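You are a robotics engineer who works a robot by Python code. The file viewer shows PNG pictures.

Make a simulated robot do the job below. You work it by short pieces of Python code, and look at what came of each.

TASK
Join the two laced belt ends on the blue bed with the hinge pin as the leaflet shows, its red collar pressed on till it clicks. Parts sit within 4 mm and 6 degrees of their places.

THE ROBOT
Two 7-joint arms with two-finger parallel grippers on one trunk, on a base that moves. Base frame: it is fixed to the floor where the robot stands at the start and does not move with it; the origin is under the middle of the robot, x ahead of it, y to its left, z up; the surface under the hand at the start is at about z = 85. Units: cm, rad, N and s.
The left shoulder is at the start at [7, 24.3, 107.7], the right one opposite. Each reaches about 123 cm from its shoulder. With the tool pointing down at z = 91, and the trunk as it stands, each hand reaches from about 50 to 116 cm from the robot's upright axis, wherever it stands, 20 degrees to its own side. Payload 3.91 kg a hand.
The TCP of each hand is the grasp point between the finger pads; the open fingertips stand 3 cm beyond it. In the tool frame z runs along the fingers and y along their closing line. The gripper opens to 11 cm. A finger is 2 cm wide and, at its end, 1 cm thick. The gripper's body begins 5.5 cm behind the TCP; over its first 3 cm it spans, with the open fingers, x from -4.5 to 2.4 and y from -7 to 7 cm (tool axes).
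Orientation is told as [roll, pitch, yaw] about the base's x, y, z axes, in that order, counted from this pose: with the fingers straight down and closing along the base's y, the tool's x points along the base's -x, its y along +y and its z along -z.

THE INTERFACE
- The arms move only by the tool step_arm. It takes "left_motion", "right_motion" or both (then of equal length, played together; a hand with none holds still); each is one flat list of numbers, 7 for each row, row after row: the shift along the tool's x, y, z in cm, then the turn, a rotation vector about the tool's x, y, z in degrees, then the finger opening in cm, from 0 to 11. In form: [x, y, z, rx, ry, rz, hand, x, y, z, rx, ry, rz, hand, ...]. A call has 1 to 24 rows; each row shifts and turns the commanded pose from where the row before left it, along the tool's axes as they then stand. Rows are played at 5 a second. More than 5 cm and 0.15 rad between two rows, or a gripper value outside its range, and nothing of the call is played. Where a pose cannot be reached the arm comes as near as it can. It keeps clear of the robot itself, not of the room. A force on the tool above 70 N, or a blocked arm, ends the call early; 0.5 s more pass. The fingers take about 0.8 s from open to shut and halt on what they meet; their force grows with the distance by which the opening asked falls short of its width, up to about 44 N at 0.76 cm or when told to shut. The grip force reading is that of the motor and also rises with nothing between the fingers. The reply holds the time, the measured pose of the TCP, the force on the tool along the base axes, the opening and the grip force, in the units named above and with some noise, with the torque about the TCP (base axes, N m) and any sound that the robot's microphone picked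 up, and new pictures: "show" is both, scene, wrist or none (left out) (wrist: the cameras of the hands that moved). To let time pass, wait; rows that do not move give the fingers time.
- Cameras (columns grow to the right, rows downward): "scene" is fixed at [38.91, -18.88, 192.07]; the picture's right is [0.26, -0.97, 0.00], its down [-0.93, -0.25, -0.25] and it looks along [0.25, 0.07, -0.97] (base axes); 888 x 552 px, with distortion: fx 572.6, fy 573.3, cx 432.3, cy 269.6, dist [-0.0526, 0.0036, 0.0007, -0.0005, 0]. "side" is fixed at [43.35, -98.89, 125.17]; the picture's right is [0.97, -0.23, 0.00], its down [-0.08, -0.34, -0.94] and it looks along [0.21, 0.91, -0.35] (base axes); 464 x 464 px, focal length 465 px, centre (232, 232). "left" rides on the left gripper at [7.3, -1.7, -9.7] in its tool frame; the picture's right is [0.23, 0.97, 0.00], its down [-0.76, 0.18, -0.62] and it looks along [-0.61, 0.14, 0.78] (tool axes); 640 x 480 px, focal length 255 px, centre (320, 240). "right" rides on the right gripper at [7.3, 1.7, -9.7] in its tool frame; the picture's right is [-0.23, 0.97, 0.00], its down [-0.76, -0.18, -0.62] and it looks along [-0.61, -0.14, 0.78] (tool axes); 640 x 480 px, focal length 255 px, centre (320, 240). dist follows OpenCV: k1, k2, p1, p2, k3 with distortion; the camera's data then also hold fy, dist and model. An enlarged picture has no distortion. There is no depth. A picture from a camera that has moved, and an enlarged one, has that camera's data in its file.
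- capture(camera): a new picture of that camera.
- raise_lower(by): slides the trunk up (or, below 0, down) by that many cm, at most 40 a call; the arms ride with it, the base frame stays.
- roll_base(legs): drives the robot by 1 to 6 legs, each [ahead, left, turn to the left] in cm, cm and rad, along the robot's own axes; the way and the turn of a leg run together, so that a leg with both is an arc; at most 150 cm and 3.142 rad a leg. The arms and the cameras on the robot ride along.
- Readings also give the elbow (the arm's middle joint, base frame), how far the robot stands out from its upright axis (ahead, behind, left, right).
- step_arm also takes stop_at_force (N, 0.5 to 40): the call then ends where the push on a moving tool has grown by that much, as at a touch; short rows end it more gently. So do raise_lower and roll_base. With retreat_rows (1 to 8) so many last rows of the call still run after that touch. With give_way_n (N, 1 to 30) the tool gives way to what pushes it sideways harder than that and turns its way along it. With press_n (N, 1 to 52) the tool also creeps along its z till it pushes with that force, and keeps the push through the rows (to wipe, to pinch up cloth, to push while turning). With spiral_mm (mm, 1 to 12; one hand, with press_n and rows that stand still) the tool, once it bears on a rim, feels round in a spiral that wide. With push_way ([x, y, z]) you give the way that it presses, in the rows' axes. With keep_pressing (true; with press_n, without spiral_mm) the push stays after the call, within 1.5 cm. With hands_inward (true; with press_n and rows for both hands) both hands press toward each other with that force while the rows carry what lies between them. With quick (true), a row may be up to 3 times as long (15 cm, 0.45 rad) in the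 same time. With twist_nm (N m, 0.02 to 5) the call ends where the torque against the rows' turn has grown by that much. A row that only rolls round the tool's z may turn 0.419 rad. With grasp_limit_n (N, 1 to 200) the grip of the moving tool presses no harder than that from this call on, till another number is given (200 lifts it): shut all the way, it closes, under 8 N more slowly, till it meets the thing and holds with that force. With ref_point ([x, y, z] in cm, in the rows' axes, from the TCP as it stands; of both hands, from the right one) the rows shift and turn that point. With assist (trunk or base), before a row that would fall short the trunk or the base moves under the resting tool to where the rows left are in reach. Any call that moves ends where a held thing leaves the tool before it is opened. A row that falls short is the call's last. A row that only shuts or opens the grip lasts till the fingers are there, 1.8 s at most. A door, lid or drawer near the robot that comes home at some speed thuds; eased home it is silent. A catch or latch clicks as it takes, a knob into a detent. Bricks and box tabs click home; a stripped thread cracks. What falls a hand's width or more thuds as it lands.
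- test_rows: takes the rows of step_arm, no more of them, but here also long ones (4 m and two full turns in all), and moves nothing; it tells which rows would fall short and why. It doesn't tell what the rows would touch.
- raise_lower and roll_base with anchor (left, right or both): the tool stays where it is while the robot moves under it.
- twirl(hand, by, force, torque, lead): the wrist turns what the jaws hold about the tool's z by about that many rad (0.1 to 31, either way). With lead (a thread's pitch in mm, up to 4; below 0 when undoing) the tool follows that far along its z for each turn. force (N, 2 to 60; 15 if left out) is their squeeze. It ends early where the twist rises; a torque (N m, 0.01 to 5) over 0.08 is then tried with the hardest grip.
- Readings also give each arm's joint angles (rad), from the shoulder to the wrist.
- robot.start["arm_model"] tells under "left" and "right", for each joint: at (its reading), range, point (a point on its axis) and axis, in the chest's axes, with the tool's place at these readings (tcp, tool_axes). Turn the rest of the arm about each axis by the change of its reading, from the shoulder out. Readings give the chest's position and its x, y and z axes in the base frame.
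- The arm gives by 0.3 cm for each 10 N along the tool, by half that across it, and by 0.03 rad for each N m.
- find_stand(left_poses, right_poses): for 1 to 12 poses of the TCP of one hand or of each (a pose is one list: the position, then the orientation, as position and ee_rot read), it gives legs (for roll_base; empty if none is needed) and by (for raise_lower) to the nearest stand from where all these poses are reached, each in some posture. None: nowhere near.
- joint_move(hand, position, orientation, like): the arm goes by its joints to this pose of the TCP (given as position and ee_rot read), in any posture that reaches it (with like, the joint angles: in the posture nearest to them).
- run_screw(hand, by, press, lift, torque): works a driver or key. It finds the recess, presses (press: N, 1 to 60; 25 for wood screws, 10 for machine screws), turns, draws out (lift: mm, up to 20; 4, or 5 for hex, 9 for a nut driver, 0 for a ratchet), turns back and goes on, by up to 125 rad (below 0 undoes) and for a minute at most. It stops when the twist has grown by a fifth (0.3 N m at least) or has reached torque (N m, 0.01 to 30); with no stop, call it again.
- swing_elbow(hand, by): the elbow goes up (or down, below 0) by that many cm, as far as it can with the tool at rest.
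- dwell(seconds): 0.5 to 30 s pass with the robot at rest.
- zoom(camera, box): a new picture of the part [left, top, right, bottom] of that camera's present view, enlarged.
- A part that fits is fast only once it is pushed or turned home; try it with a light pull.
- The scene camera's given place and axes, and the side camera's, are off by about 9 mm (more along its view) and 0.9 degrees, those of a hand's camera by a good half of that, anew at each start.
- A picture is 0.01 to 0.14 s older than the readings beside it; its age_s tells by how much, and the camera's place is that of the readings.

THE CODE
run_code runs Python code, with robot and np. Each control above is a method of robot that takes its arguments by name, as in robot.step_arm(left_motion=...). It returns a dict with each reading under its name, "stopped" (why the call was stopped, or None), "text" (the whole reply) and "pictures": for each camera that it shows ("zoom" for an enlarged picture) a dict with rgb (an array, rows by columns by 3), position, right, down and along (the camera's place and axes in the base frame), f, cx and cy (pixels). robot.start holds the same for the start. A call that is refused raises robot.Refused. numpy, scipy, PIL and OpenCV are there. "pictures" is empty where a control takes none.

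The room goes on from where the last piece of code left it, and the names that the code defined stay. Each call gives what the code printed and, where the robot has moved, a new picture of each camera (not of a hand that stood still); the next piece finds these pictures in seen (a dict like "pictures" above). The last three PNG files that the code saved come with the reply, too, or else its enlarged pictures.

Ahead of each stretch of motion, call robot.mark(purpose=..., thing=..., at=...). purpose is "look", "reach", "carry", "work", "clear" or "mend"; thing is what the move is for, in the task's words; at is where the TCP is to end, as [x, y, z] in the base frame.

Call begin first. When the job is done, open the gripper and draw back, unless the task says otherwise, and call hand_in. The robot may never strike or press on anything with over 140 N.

Request:
begin()

```text
The code runs in /workdir/runs/start0.
time_s: 0.0
left_position: [82.32, 15.51, 120.59]
left_ee_rot: [0.002, 0.002, -0.001]
left_wrist_force: [0.5, -0.6, 0.4]
left_moment: [-0.01, 0.0, 0.01]
left_width: 11.0
left_gripper_force: 0.2
left_joint angles: [1.77, 0.578, -1.239, 1.496, 1.712, -2.012, 0.976]
left_elbow: [53.01, 50.82, 118.13]
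right_position: [59.46, -44.08, 111.52]
right_ee_rot: [0.0, 0.002, -0.001]
right_wrist_force: [-0.2, 0.5, 0.7]
right_moment: [0.03, -0.01, 0.0]
right_width: 10.99
right_gripper_force: 0.1
right_joint angles: [1.531, 1.269, -1.028, 2.066, -1.333, 2.012, -2.295]
right_elbow: [26.14, -74.79, 108.52]
trunk travel left (down, up): [-52.2, 41.8]
robot x, y, heading: [-0.07, -0.38, -0.004]
stands out: [88.8, 27.0, 60.2, 84.3]
chest position: [0.99, -0.21, 107.61]
chest axes: [[1.0, 0.0, -0.0091], [0.0, 1.0, 0.0022], [0.0091, -0.0022, 1.0]]
at 0 s; pictures: scene, right, left, side
```

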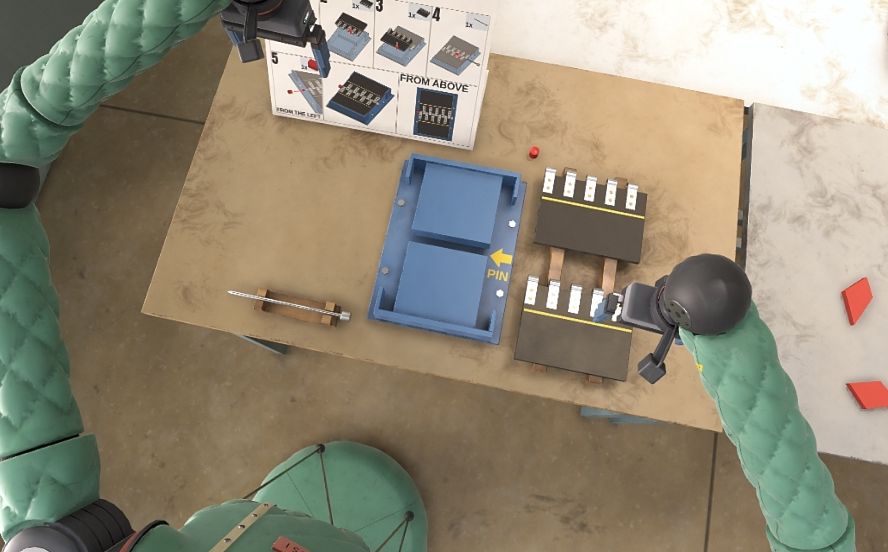

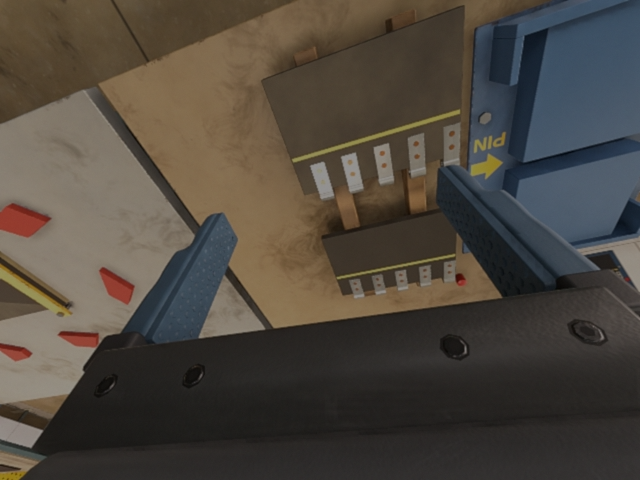

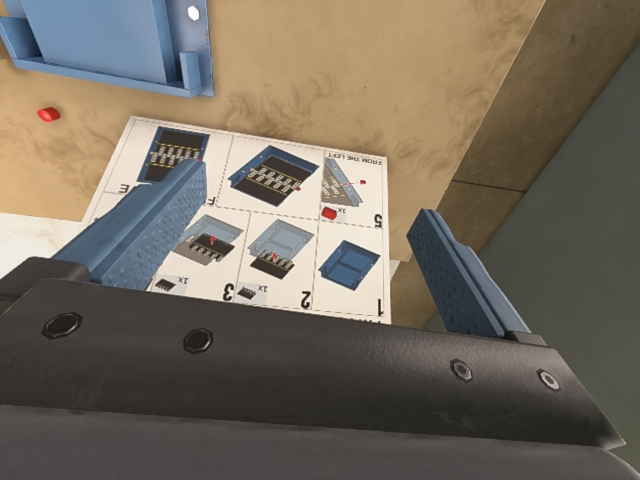

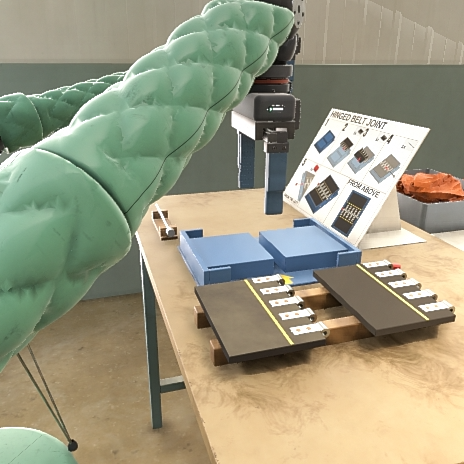

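```python
from PIL import Image
import cv2
def sv(p,name):
    Image.fromarray(p['rgb']).save(name)
def Z(cam,box,name=None):
    r=robot.zoom(camera=cam,box=box); p=r['pictures']['zoom']
    if name: sv(p,name)
    return p
z1=Z('scene',[260,0,500,160],'a.png')
z2=Z('side',[275,95,440,260],'b.png')
z3=Z('left',[90,100,400,335],'c.png')
print({k:v for k,v in z1.items() if k!='rgb'}, z1['rgb'].shape)
print(robot.start.keys())
print(robot.start['arm_model'])
```

```text
{'position': array([ 38.91, -18.88, 192.07]), 'right': array([ 0.2612, -0.9653,  0.    ]), 'down': array([-0.9335, -0.2525, -0.2547]), 'along': array([ 0.2458,  0.0665, -0.967 ]), 'f': 1914.8, 'cx': 622.0, 'cy': 916.2, 'age_s': 0.018} (549, 888, 3)
dict_keys(['stopped', 'text', 'time_s', 'left_position', 'left_ee_rot', 'left_wrist_force', 'left_moment', 'left_width', 'left_gripper_force', 'left_joint angles', 'left_elbow', 'right_position', 'right_ee_rot', 'right_wrist_force', 'right_moment', 'right_width', 'right_gripper_force', 'right_joint angles', 'right_elbow', 'trunk travel left (down, up)', 'robot x, y, heading', 'stands out', 'chest position', 'chest axes', 'pictures', 'arm_model'])
{'left': {'at': [1.76959, 0.57858, -1.23918, 1.49505, 1.71199, -2.01306, 0.97564], 'range': [[-1.15192, 2.96706], [-0.40143, 2.56563], [-2.56563, 2.56563], [0.03491, 2.51327], [-2.86234, 2.86234], [-2.00713, 2.00713], [-3.00197, 3.00197]], 'point': [[6.02, 15.82, 0.1], [6.02, 24.48, 0.08], [19.31, 33.36, 2.86], [51.96, 51.14, 10.95], [62.84, 41.45, 18.47], [79.8, 16.09, 33.36], [79.89, 16.07, 27.86]], 'axis': [[0.0, -1.0, 0.0022], [-0.2064, 0.0021, 0.9785], [-0.8193, -0.5471, -0.1717], [0.3693, -0.2745, -0.8878], [-0.4994, 0.7471, -0.4387], [-0.8279, -0.5608, -0.0126], [-0.0172, 0.0029, 0.9998]], 'slides': [False, False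, False, False, False, False, False], 'tcp': [80.12, 16.03, 14.36], 'tool_axes': [[-0.9999, -0.0002, -0.0172], [-0.0001, 1.0, -0.0029], [0.0172, -0.0029, -0.9998]]}, 'right': {'at': [1.53013, 1.2692, -1.02782, 2.06682, -1.33308, 2.01184, -2.29476], 'range': [[-1.15192, 2.96706], [-0.40143, 2.56563], [-2.56563, 2.56563], [0.03491, 2.51327], [-2.86234, 2.86234], [-2.00713, 2.00713], [-3.00197, 3.00197]], 'point': [[6.02, -15.35, 0.16], [6.02, -24.02, 0.18], [10.84, -39.51, 0.06], [25.17, -74.71, 1.6], [37.06, -66.53, 9.39], [57.15, -43.48, 24.14], [57.24, -43.5, 18.64]], 'axis': [[0.0, -1.0, 0.0022], [-0.0316, -0.0022, -0.9995], [0.2969, -0.9549, -0.0073], [-0.4661, -0.1516, 0.8716], [0.5917, 0.6791, 0.4345], [-0.7491, 0.6623, -0.0152], [0.017, -0.0037, -0.9998]], 'slides': [False, False, False, False, False, False, False], 'tcp': [57.47, -43.55, 5.14], 'tool_axes': [[-0.9999, 0.0, -0.017], [0.0001, 1.0, -0.0037], [0.017, -0.0037, -0.9998]]}}
at 0 s; pictures: a.png, b.png, c.png
```

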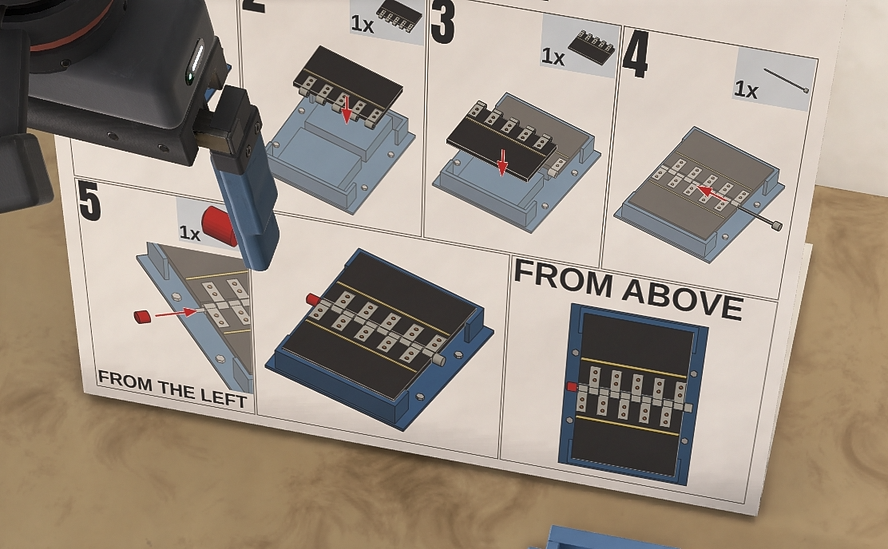

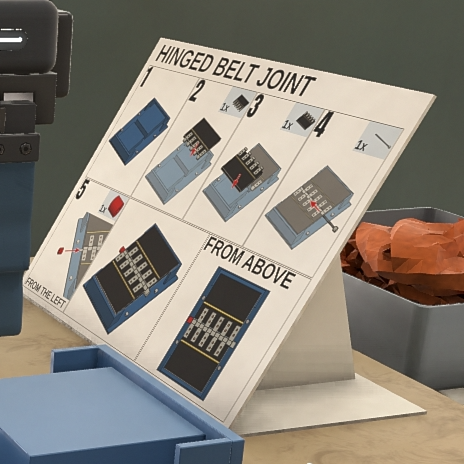

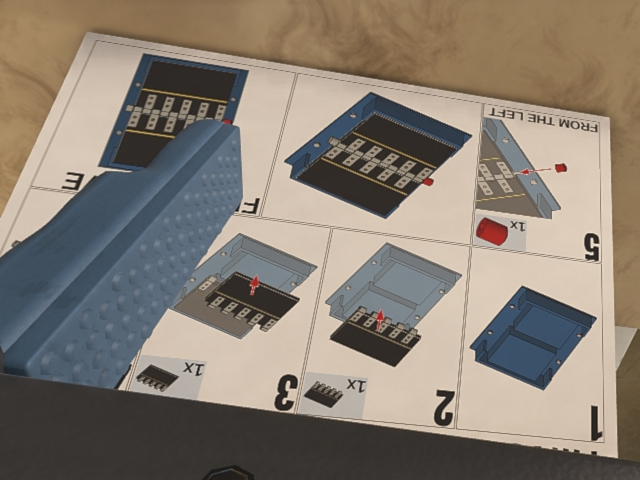

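```python
z1=Z('scene',[320,0,440,80],'a.png')
z2=Z('scene',[390,70,490,150],'b.png')
z3=Z('scene',[420,10,500,90],'c.png')
```

```text
at 0 s; pictures: a.png, b.png, c.png
```

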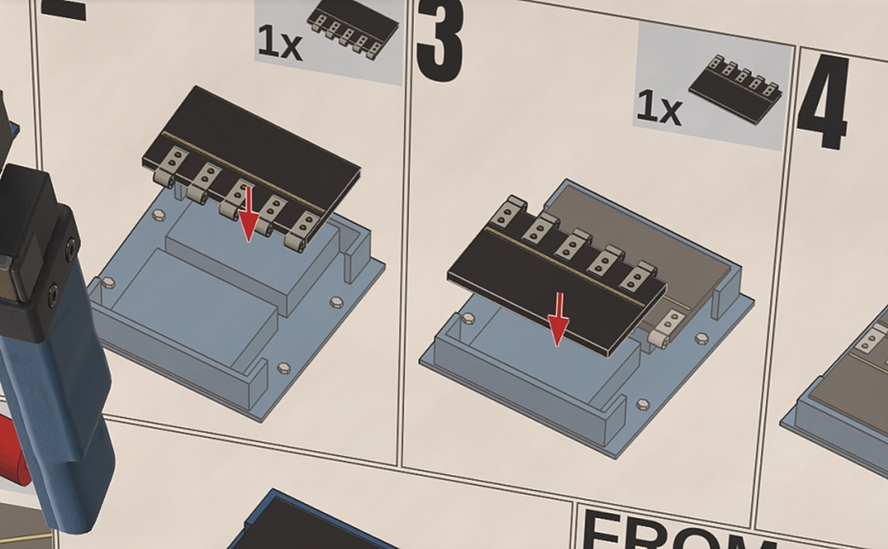

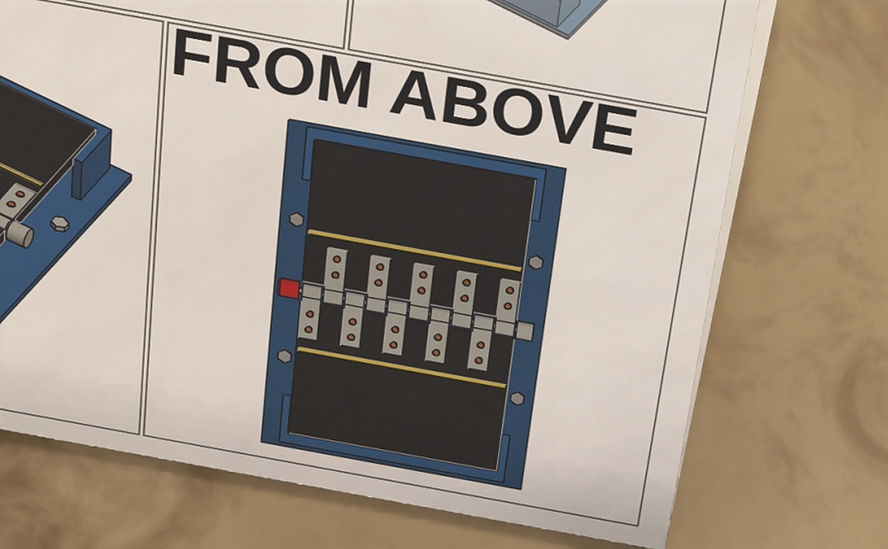

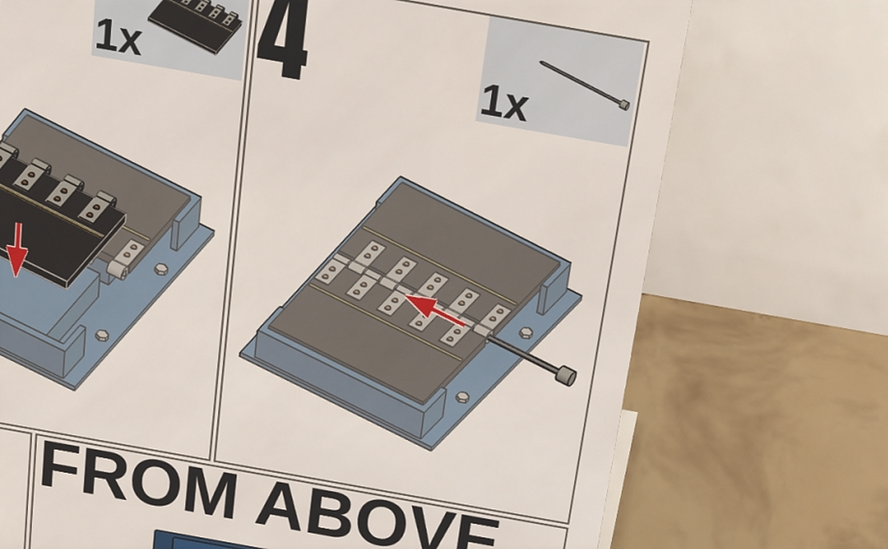

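```python
zbed=Z('scene',[350,140,550,355],'a.png')
zbelts=Z('scene',[500,135,680,395],'b.png')
zpin=Z('scene',[215,265,365,345],'c.png')
for z in (zbed,zbelts,zpin): print({k:v for k,v in z.items() if k in('f','cx','cy')},z['rgb'].shape)
```

```text
{'f': 1458.2, 'cx': 398.4, 'cy': 331.4} (549, 888, 3)
{'f': 1195.6, 'cx': 111.0, 'cy': 284.7} (549, 888, 3)
{'f': 3352.8, 'cx': 1281.9, 'cy': 66.2} (549, 888, 3)
at 0 s; pictures: a.png, b.png, c.png
```

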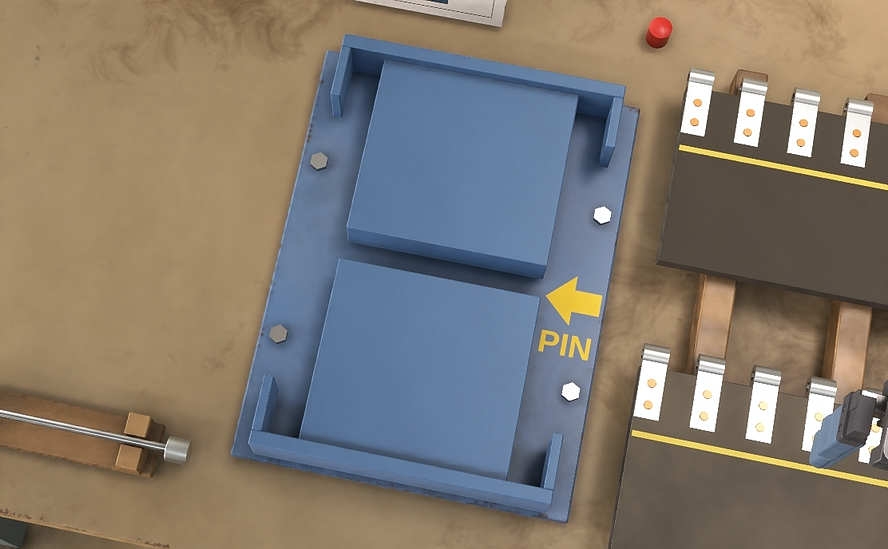

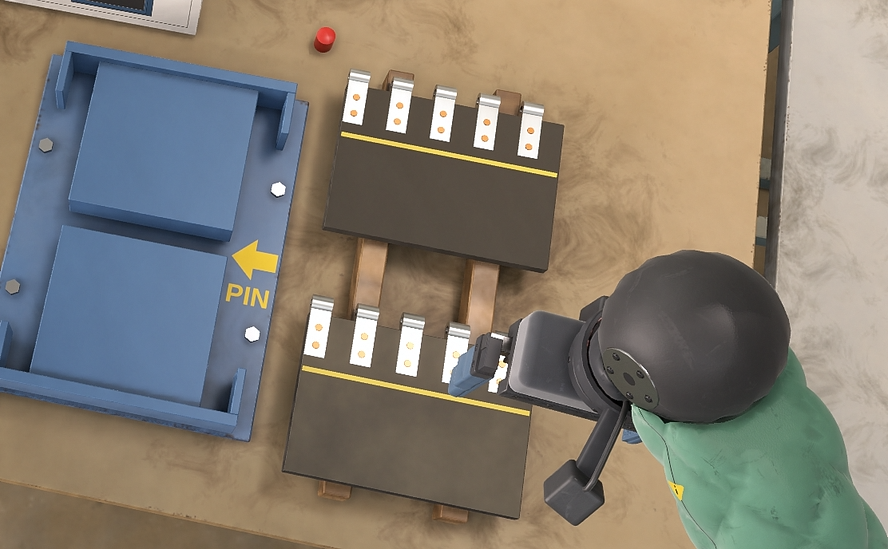

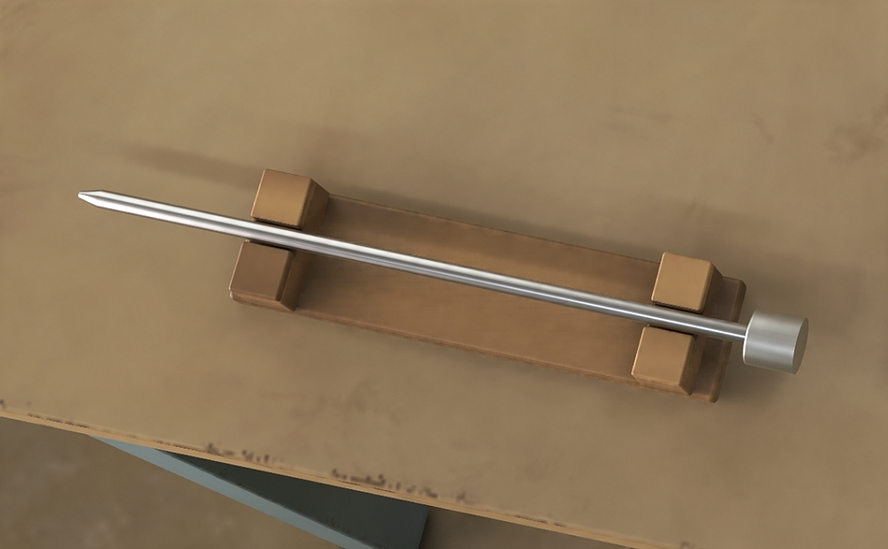

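```python
zs1=Z('side',[175,215,335,375],'a.png')
zs2=Z('side',[300,215,464,375],'b.png')
zs3=Z('side',[140,195,230,285],'c.png')
for z in (zs1,zs2,zs3): print({k:v for k,v in z.items() if k in('f','cx','cy')},z['rgb'].shape)
```

```text
{'f': 1349.5, 'cx': 165.3, 'cy': 49.3} (464, 464, 3)
{'f': 1316.6, 'cx': -192.4, 'cy': 53.8} (464, 464, 3)
{'f': 2399.2, 'cx': 474.3, 'cy': 190.8} (464, 464, 3)
at 0 s; pictures: a.png, b.png, c.png
```

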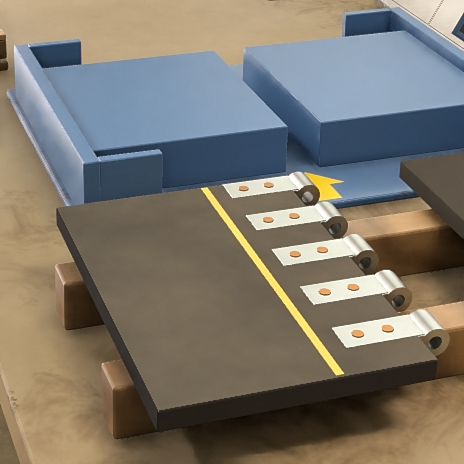

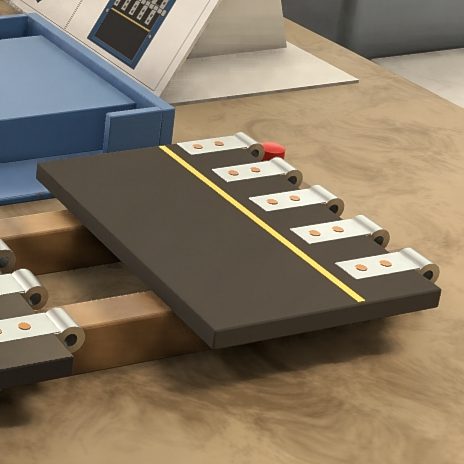

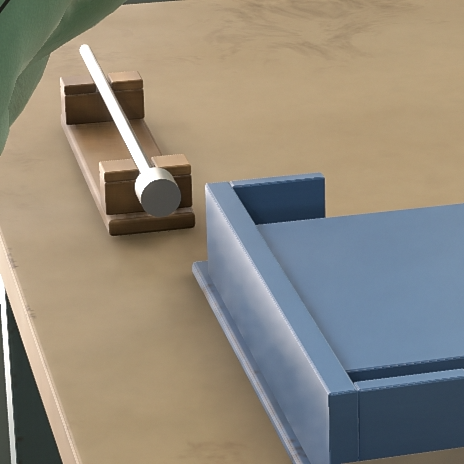

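```python
zc1=Z('scene',[505,130,585,200],'a.png')
zc2=Z('left',[0,70,100,150],'b.png')
zr1=Z('right',[250,0,640,310],'c.png')
for z in (zc1,zc2,zr1): print({k:v for k,v in z.items() if k in('f','cx','cy')},z['rgb'].shape)
```

```text
{'f': 4435.0, 'cx': -434.2, 'cy': 1088.7} (549, 888, 3)
{'f': 1531.8, 'cx': 1920.0, 'cy': 1020.0} (480, 640, 3)
{'f': 395.3, 'cx': 144.5, 'cy': 371.6} (480, 640, 3)
at 0 s; pictures: a.png, b.png, c.png
```

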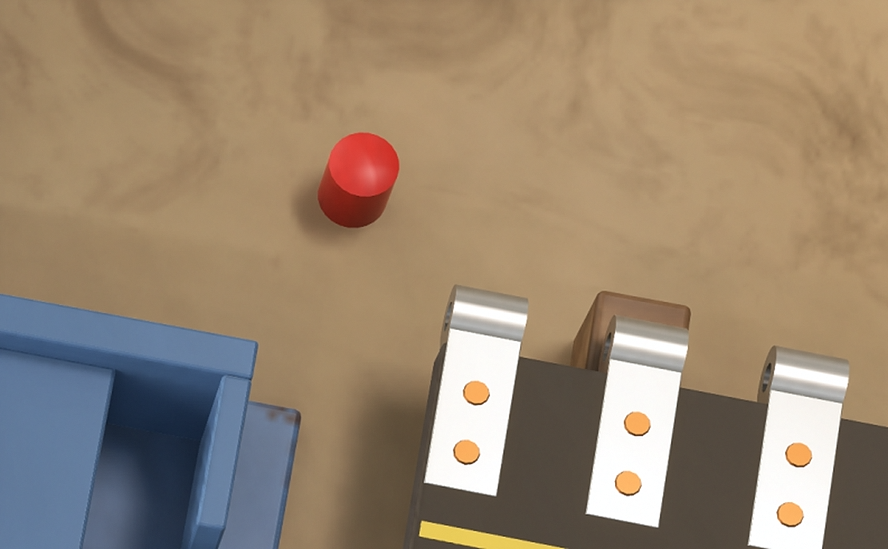

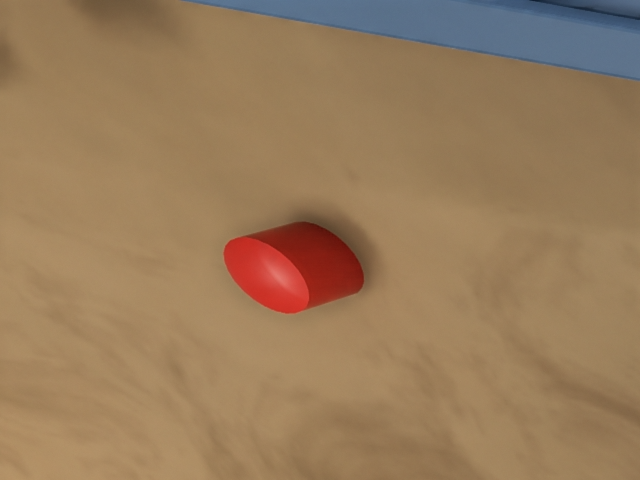

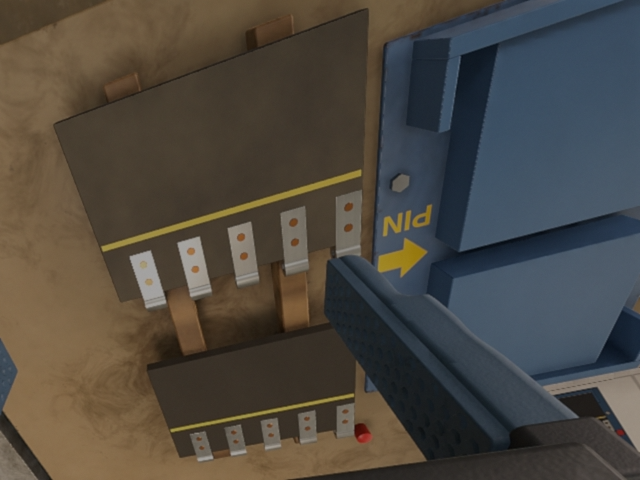

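```python
from scipy.spatial.transform import Rotation as Rot
np.set_printoptions(precision=2,suppress=True,linewidth=150)
def ray(p,u,v):
    d=np.array(p['right'])*(u-p['cx'])/p['f']+np.array(p['down'])*(v-p['cy'])/p['f']+np.array(p['along'])
    return np.array(p['position'],float),d/np.linalg.norm(d)
def onz(p,u,v,z):
    o,d=ray(p,u,v); return o+d*(z-o[2])/d[2]
def proj(p,X):
    d=np.array(X,float)-p['position']; w=d@p['along']
    return np.stack([p['cx']+p['f']*(d@p['right'])/w,p['cy']+p['f']*(d@p['down'])/w],-1)
def tri(*obs):
    A=np.zeros((3,3));b=np.zeros(3);rs=[]
    for p,u,v in obs:
        o,d=ray(p,u,v);M=np.eye(3)-np.outer(d,d);A+=M;b+=M@o;rs.append((o,M))
    X=np.linalg.solve(A,b)
    return X,np.array([np.linalg.norm(M@(X-o)) for o,M in rs])
print('near belt back-left',tri((zbelts,283,470),(zs1,57,208),(zr1,367,10)))
print('near belt back-right',tri((zbelts,519,517),(zs1,158,412),(zr1,55,124)))
print('far belt back-left',tri((zbelts,323,228),(zs2,37,164)))
print('far belt back-right',tri((zbelts,548,269),(zs2,215,331),(zr1,148,367)))
print('far belt front-right',tri((zbelts,564,124),(zs2,440,289),(zr1,179,457)))
print('near ped front right',tri((zbed,540,297),(zs1,287,127),(zr1,460,250)))
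print('far ped near right',tri((zbed,545,264),(zs1,320,123),(zr1,449,284)))
print('near ped front left',tri((zbed,339,258),(zs1,214,51)))
print('far ped near left',tri((zbed,349,227),(zs1,243,47)))
print('collar top',tri((zc1,364,164),(zc2,266,274),(zs2,273,148)))
print('pin head',tri((zpin,802,346),(zs3,160,197)))
print('pin tip',tri((zpin,79,195),(zs3,83,46)))
print({k:(v if k!='rgb' else 0) for k,v in robot.start['pictures']['scene'].items()})
print({k:(v if k!='rgb' else 0) for k,v in robot.start['pictures']['right'].items()})
```

```text
near belt back-left (array([ 53.03, -29.68,  89.87]), array([0.52, 0.38, 0.75]))
near belt back-right (array([ 54.41, -49.69,  89.26]), array([0.71, 0.07, 0.74]))
far belt back-left (array([ 74.72, -28.75,  89.68]), array([0.25, 0.25]))
far belt back-right (array([ 76.3 , -48.16,  89.43]), array([0.85, 0.38, 0.79]))
far belt front-right (array([ 90.13, -47.26,  89.74]), array([0.74, 0.73, 0.68]))
near ped front right (array([ 69.95, -20.67,  89.62]), array([0.52, 0.62, 0.81]))
far ped near right (array([ 72.59, -20.59,  89.63]), array([0.33, 0.76, 0.76]))
near ped front left (array([69.  , -6.06, 89.2 ]), array([0.32, 0.32]))
far ped near left (array([71.37, -6.13, 89.39]), array([0.41, 0.41]))
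collar top (array([ 94.  , -25.21,  87.54]), array([0.59, 0.24, 0.59]))
pin head (array([52.42,  0.45, 88.03]), array([0.22, 0.22]))
pin tip (array([50.97, 24.04, 88.05]), array([0.32, 0.32]))
{'position': array([ 38.91, -18.88, 192.07]), 'right': array([ 0.26, -0.97,  0.  ]), 'down': array([-0.93, -0.25, -0.25]), 'along': array([ 0.25,  0.07, -0.97]), 'f': 572.6, 'cx': 432.3, 'cy': 269.6, 'fy': 573.3, 'dist': array([-0.05,  0.  ,  0.  , -0.  ,  0.  ]), 'model': 'radial', 'age_s': 0.018, 'rgb': 0}
{'position': array([ 52.26, -42.12, 121.24]), 'right': array([0.23, 0.97, 0.  ]), 'down': array([ 0.76, -0.18,  0.62]), 'along': array([ 0.61, -0.14, -0.78]), 'f': 255.3, 'cx': 320.0, 'cy': 240.0, 'age_s': 0.025, 'rgb': 0}
at 0 s; pictures: none, as the robot has not moved
```

```python
zg1=Z('side',[205,85,345,225],'a.png')
zg2=Z('scene',[575,250,775,395],'b.png')
zg3=Z('scene',[205,0,345,90],'c.png')
```

```text
at 0 s; pictures: a.png, b.png, c.png
```

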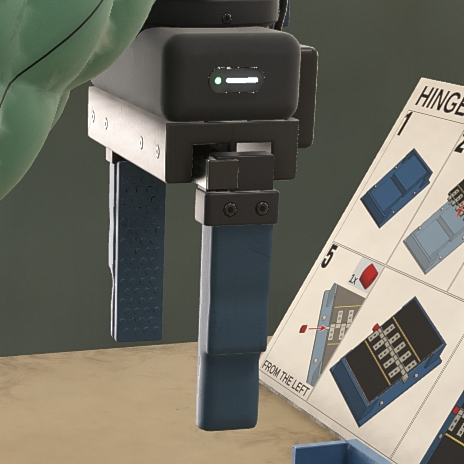

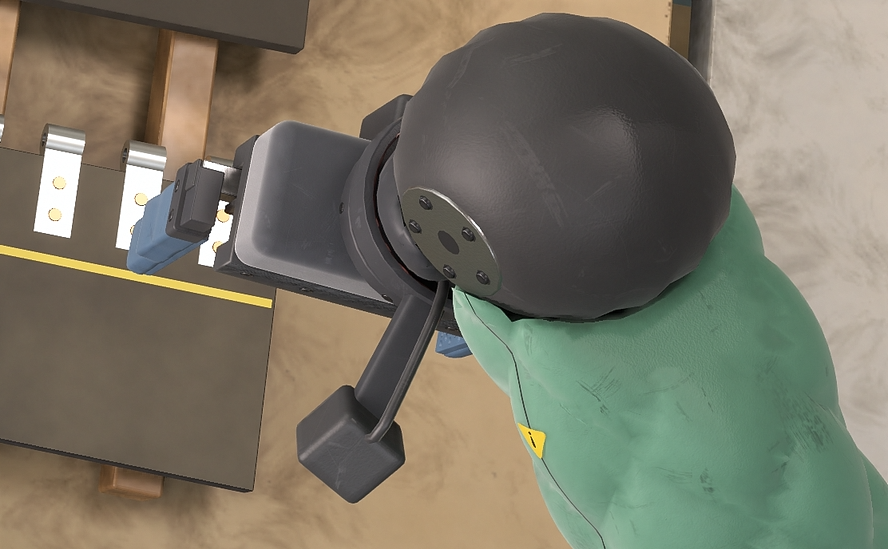

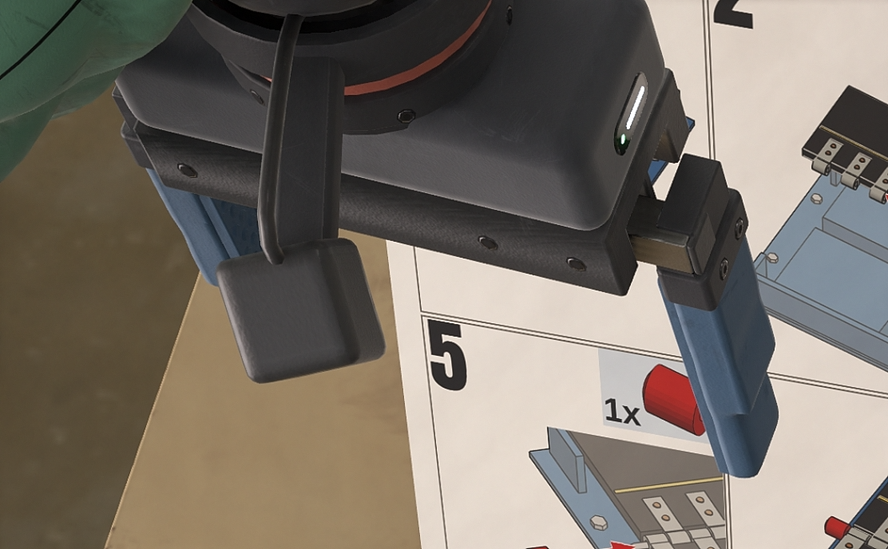

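```python
def mosaic(cam,box,scale=5):
    W,H={'scene':(888,552),'side':(464,464),'left':(640,480),'right':(640,480)}[cam]
    tw,th=W/scale,H/scale
    nx=int(np.ceil((box[2]-box[0]-tw)/(tw*0.85)))+1; ny=int(np.ceil((box[3]-box[1]-th)/(th*0.85)))+1
    nx=max(nx,1);ny=max(ny,1)
    tiles=[]
    for y in np.linspace(box[1],max(box[3]-th,box[1]),ny):
        for x in np.linspace(box[0],max(box[2]-tw,box[0]),nx):
            x0=min(x,W-tw);y0=min(y,H-th)
            tiles.append(Z(cam,[int(round(x0)),int(round(y0)),int(round(x0+tw)),int(round(y0+th))]))
    f=float(np.median([t['f'] for t in tiles]))
    lo=np.min([[-t['cx']/t['f'],-t['cy']/t['f']] for t in tiles],0)
    hi=np.max([[(t['rgb'].shape[1]-t['cx'])/t['f'],(t['rgb'].shape[0]-t['cy'])/t['f']] for t in tiles],0)
    w,h=((hi-lo)*f).astype(int); cx,cy=-lo*f
    acc=np.zeros((h,w,3),np.float32);wt=np.zeros((h,w),np.float32)
    for t in tiles:
        s=f/t['f'];M=np.array([[s,0,cx-s*t['cx']],[0,s,cy-s*t['cy']]])
        hh,ww=t['rgb'].shape[:2]
        m=np.minimum.outer(np.minimum(np.arange(hh),np.arange(hh)[::-1]),np.minimum(np.arange(ww),np.arange(ww)[::-1])).astype(np.float32)
        m=cv2.warpAffine(m,M,(w,h))
        acc+=cv2.warpAffine(t['rgb'].astype(np.float32),M,(w,h),flags=cv2.INTER_CUBIC,borderMode=cv2.BORDER_REPLICATE)*m[...,None];wt+=m
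    p=dict(tiles[0]);p.update(rgb=np.clip(acc/np.maximum(wt,1e-6)[...,None],0,255).astype(np.uint8),f=f,cx=cx,cy=cy,cam=cam)
    for k in('position','right','down','along'): p[k]=np.mean([t[k] for t in tiles],0)
    p['spread']=np.std([t['position'] for t in tiles],0),np.std([t['along'] for t in tiles],0)
    return p
S0=mosaic('scene',[205,0,700,400],6)
D0=mosaic('side',[140,95,464,380],6)
R0=mosaic('right',[70,0,640,400],4)
L0=mosaic('left',[0,0,580,380],4)
for p in(S0,D0,R0,L0): print(p['rgb'].shape,p['f'],p['spread'][0]*10,p['spread'][1]*1000)
sv(S0,'a.png');sv(D0,'b.png');sv(R0,'c.png')
r=robot.capture(camera='right');print(r.keys());print(r['text'])
```

```text
(2403, 3002, 3) 3369.45 [0. 0. 0.] [0. 0. 0.]
(1723, 1952, 3) 2804.3 [0. 0. 0.] [0. 0. 0.]
(1600, 2280, 3) 1021.2 [0. 0. 0.] [0. 0. 0.]
(1520, 2320, 3) 1021.2 [0. 0. 0.] [0. 0. 0.]
dict_keys(['stopped', 'text', 'taken', 'pictures'])
taken
at 0 s; pictures: b.png
```

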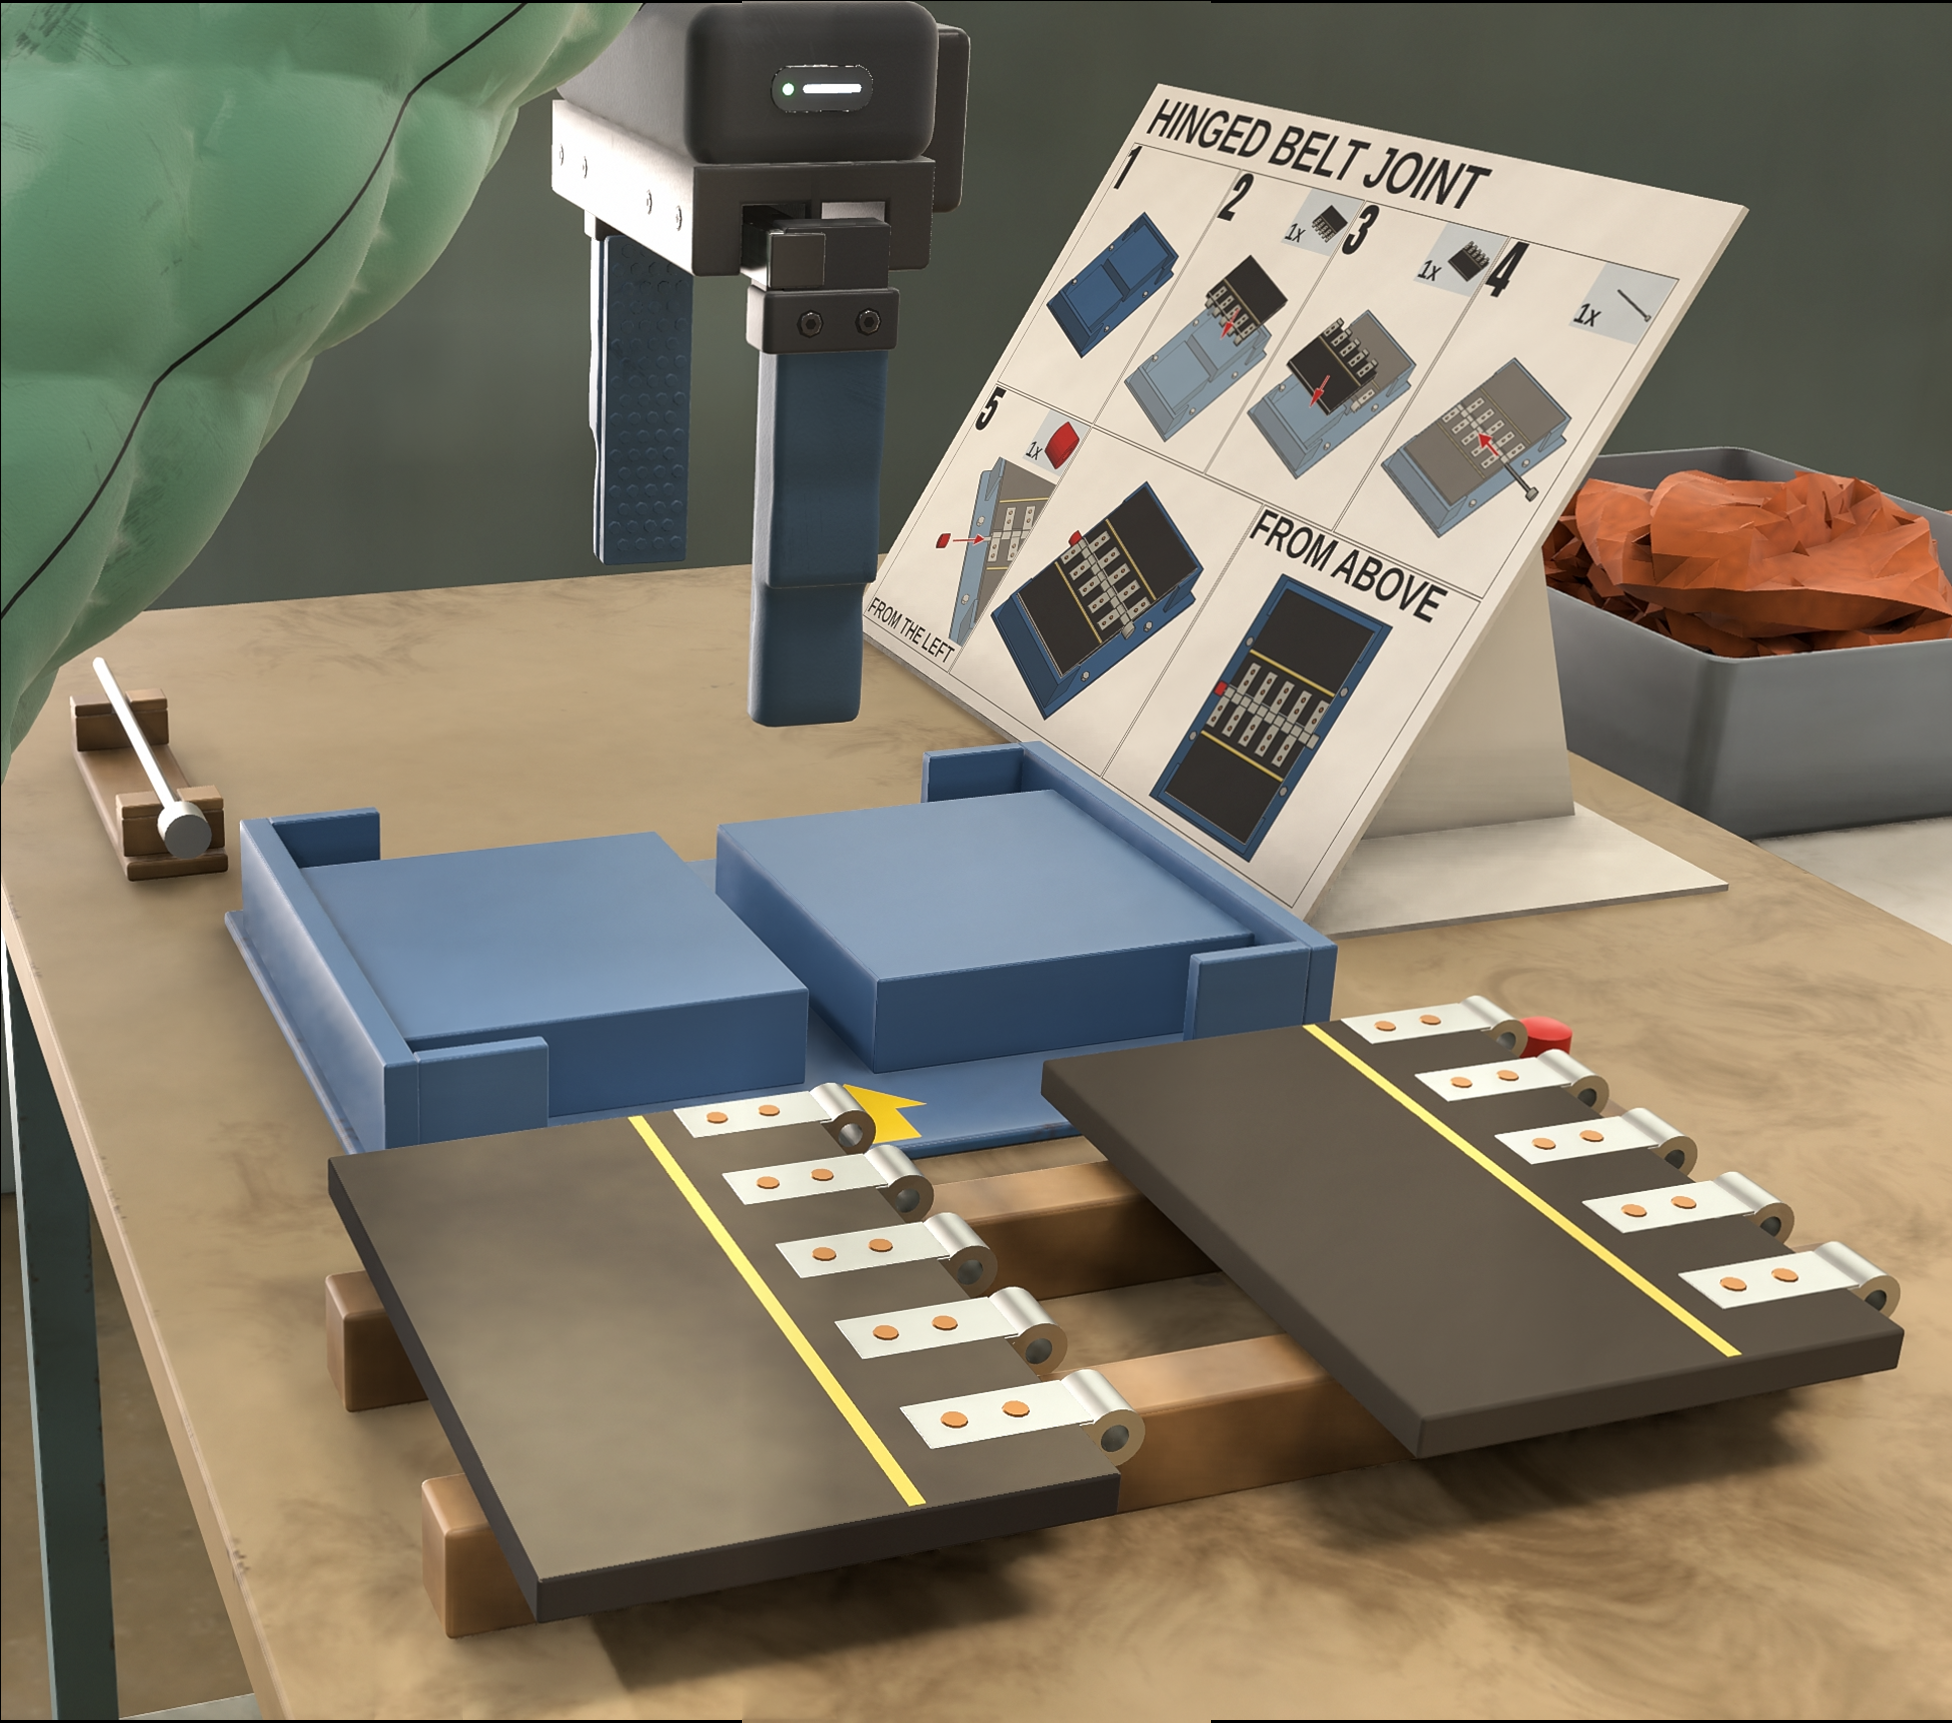

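```python
def crop(p,box,name=None,s=1):
    q=dict(p);x0,y0,x1,y1=[int(v) for v in box];x0=max(x0,0);y0=max(y0,0)
    im=p['rgb'][y0:y1,x0:x1]
    if s!=1: im=cv2.resize(im,None,fx=s,fy=s,interpolation=cv2.INTER_CUBIC)
    q.update(rgb=im.copy(),f=p['f']*s,cx=(p['cx']-x0)*s,cy=(p['cy']-y0)*s)
    if name: sv(q,name)
    return q
Sa=crop(S0,[1000,800,2900,2400],'a.png')
Ra=crop(R0,[400,0,2280,1500],'b.png')
La=crop(L0,[0,0,1900,1400],'c.png')
```

```text
at 0 s; pictures: a.png, b.png, c.png
```

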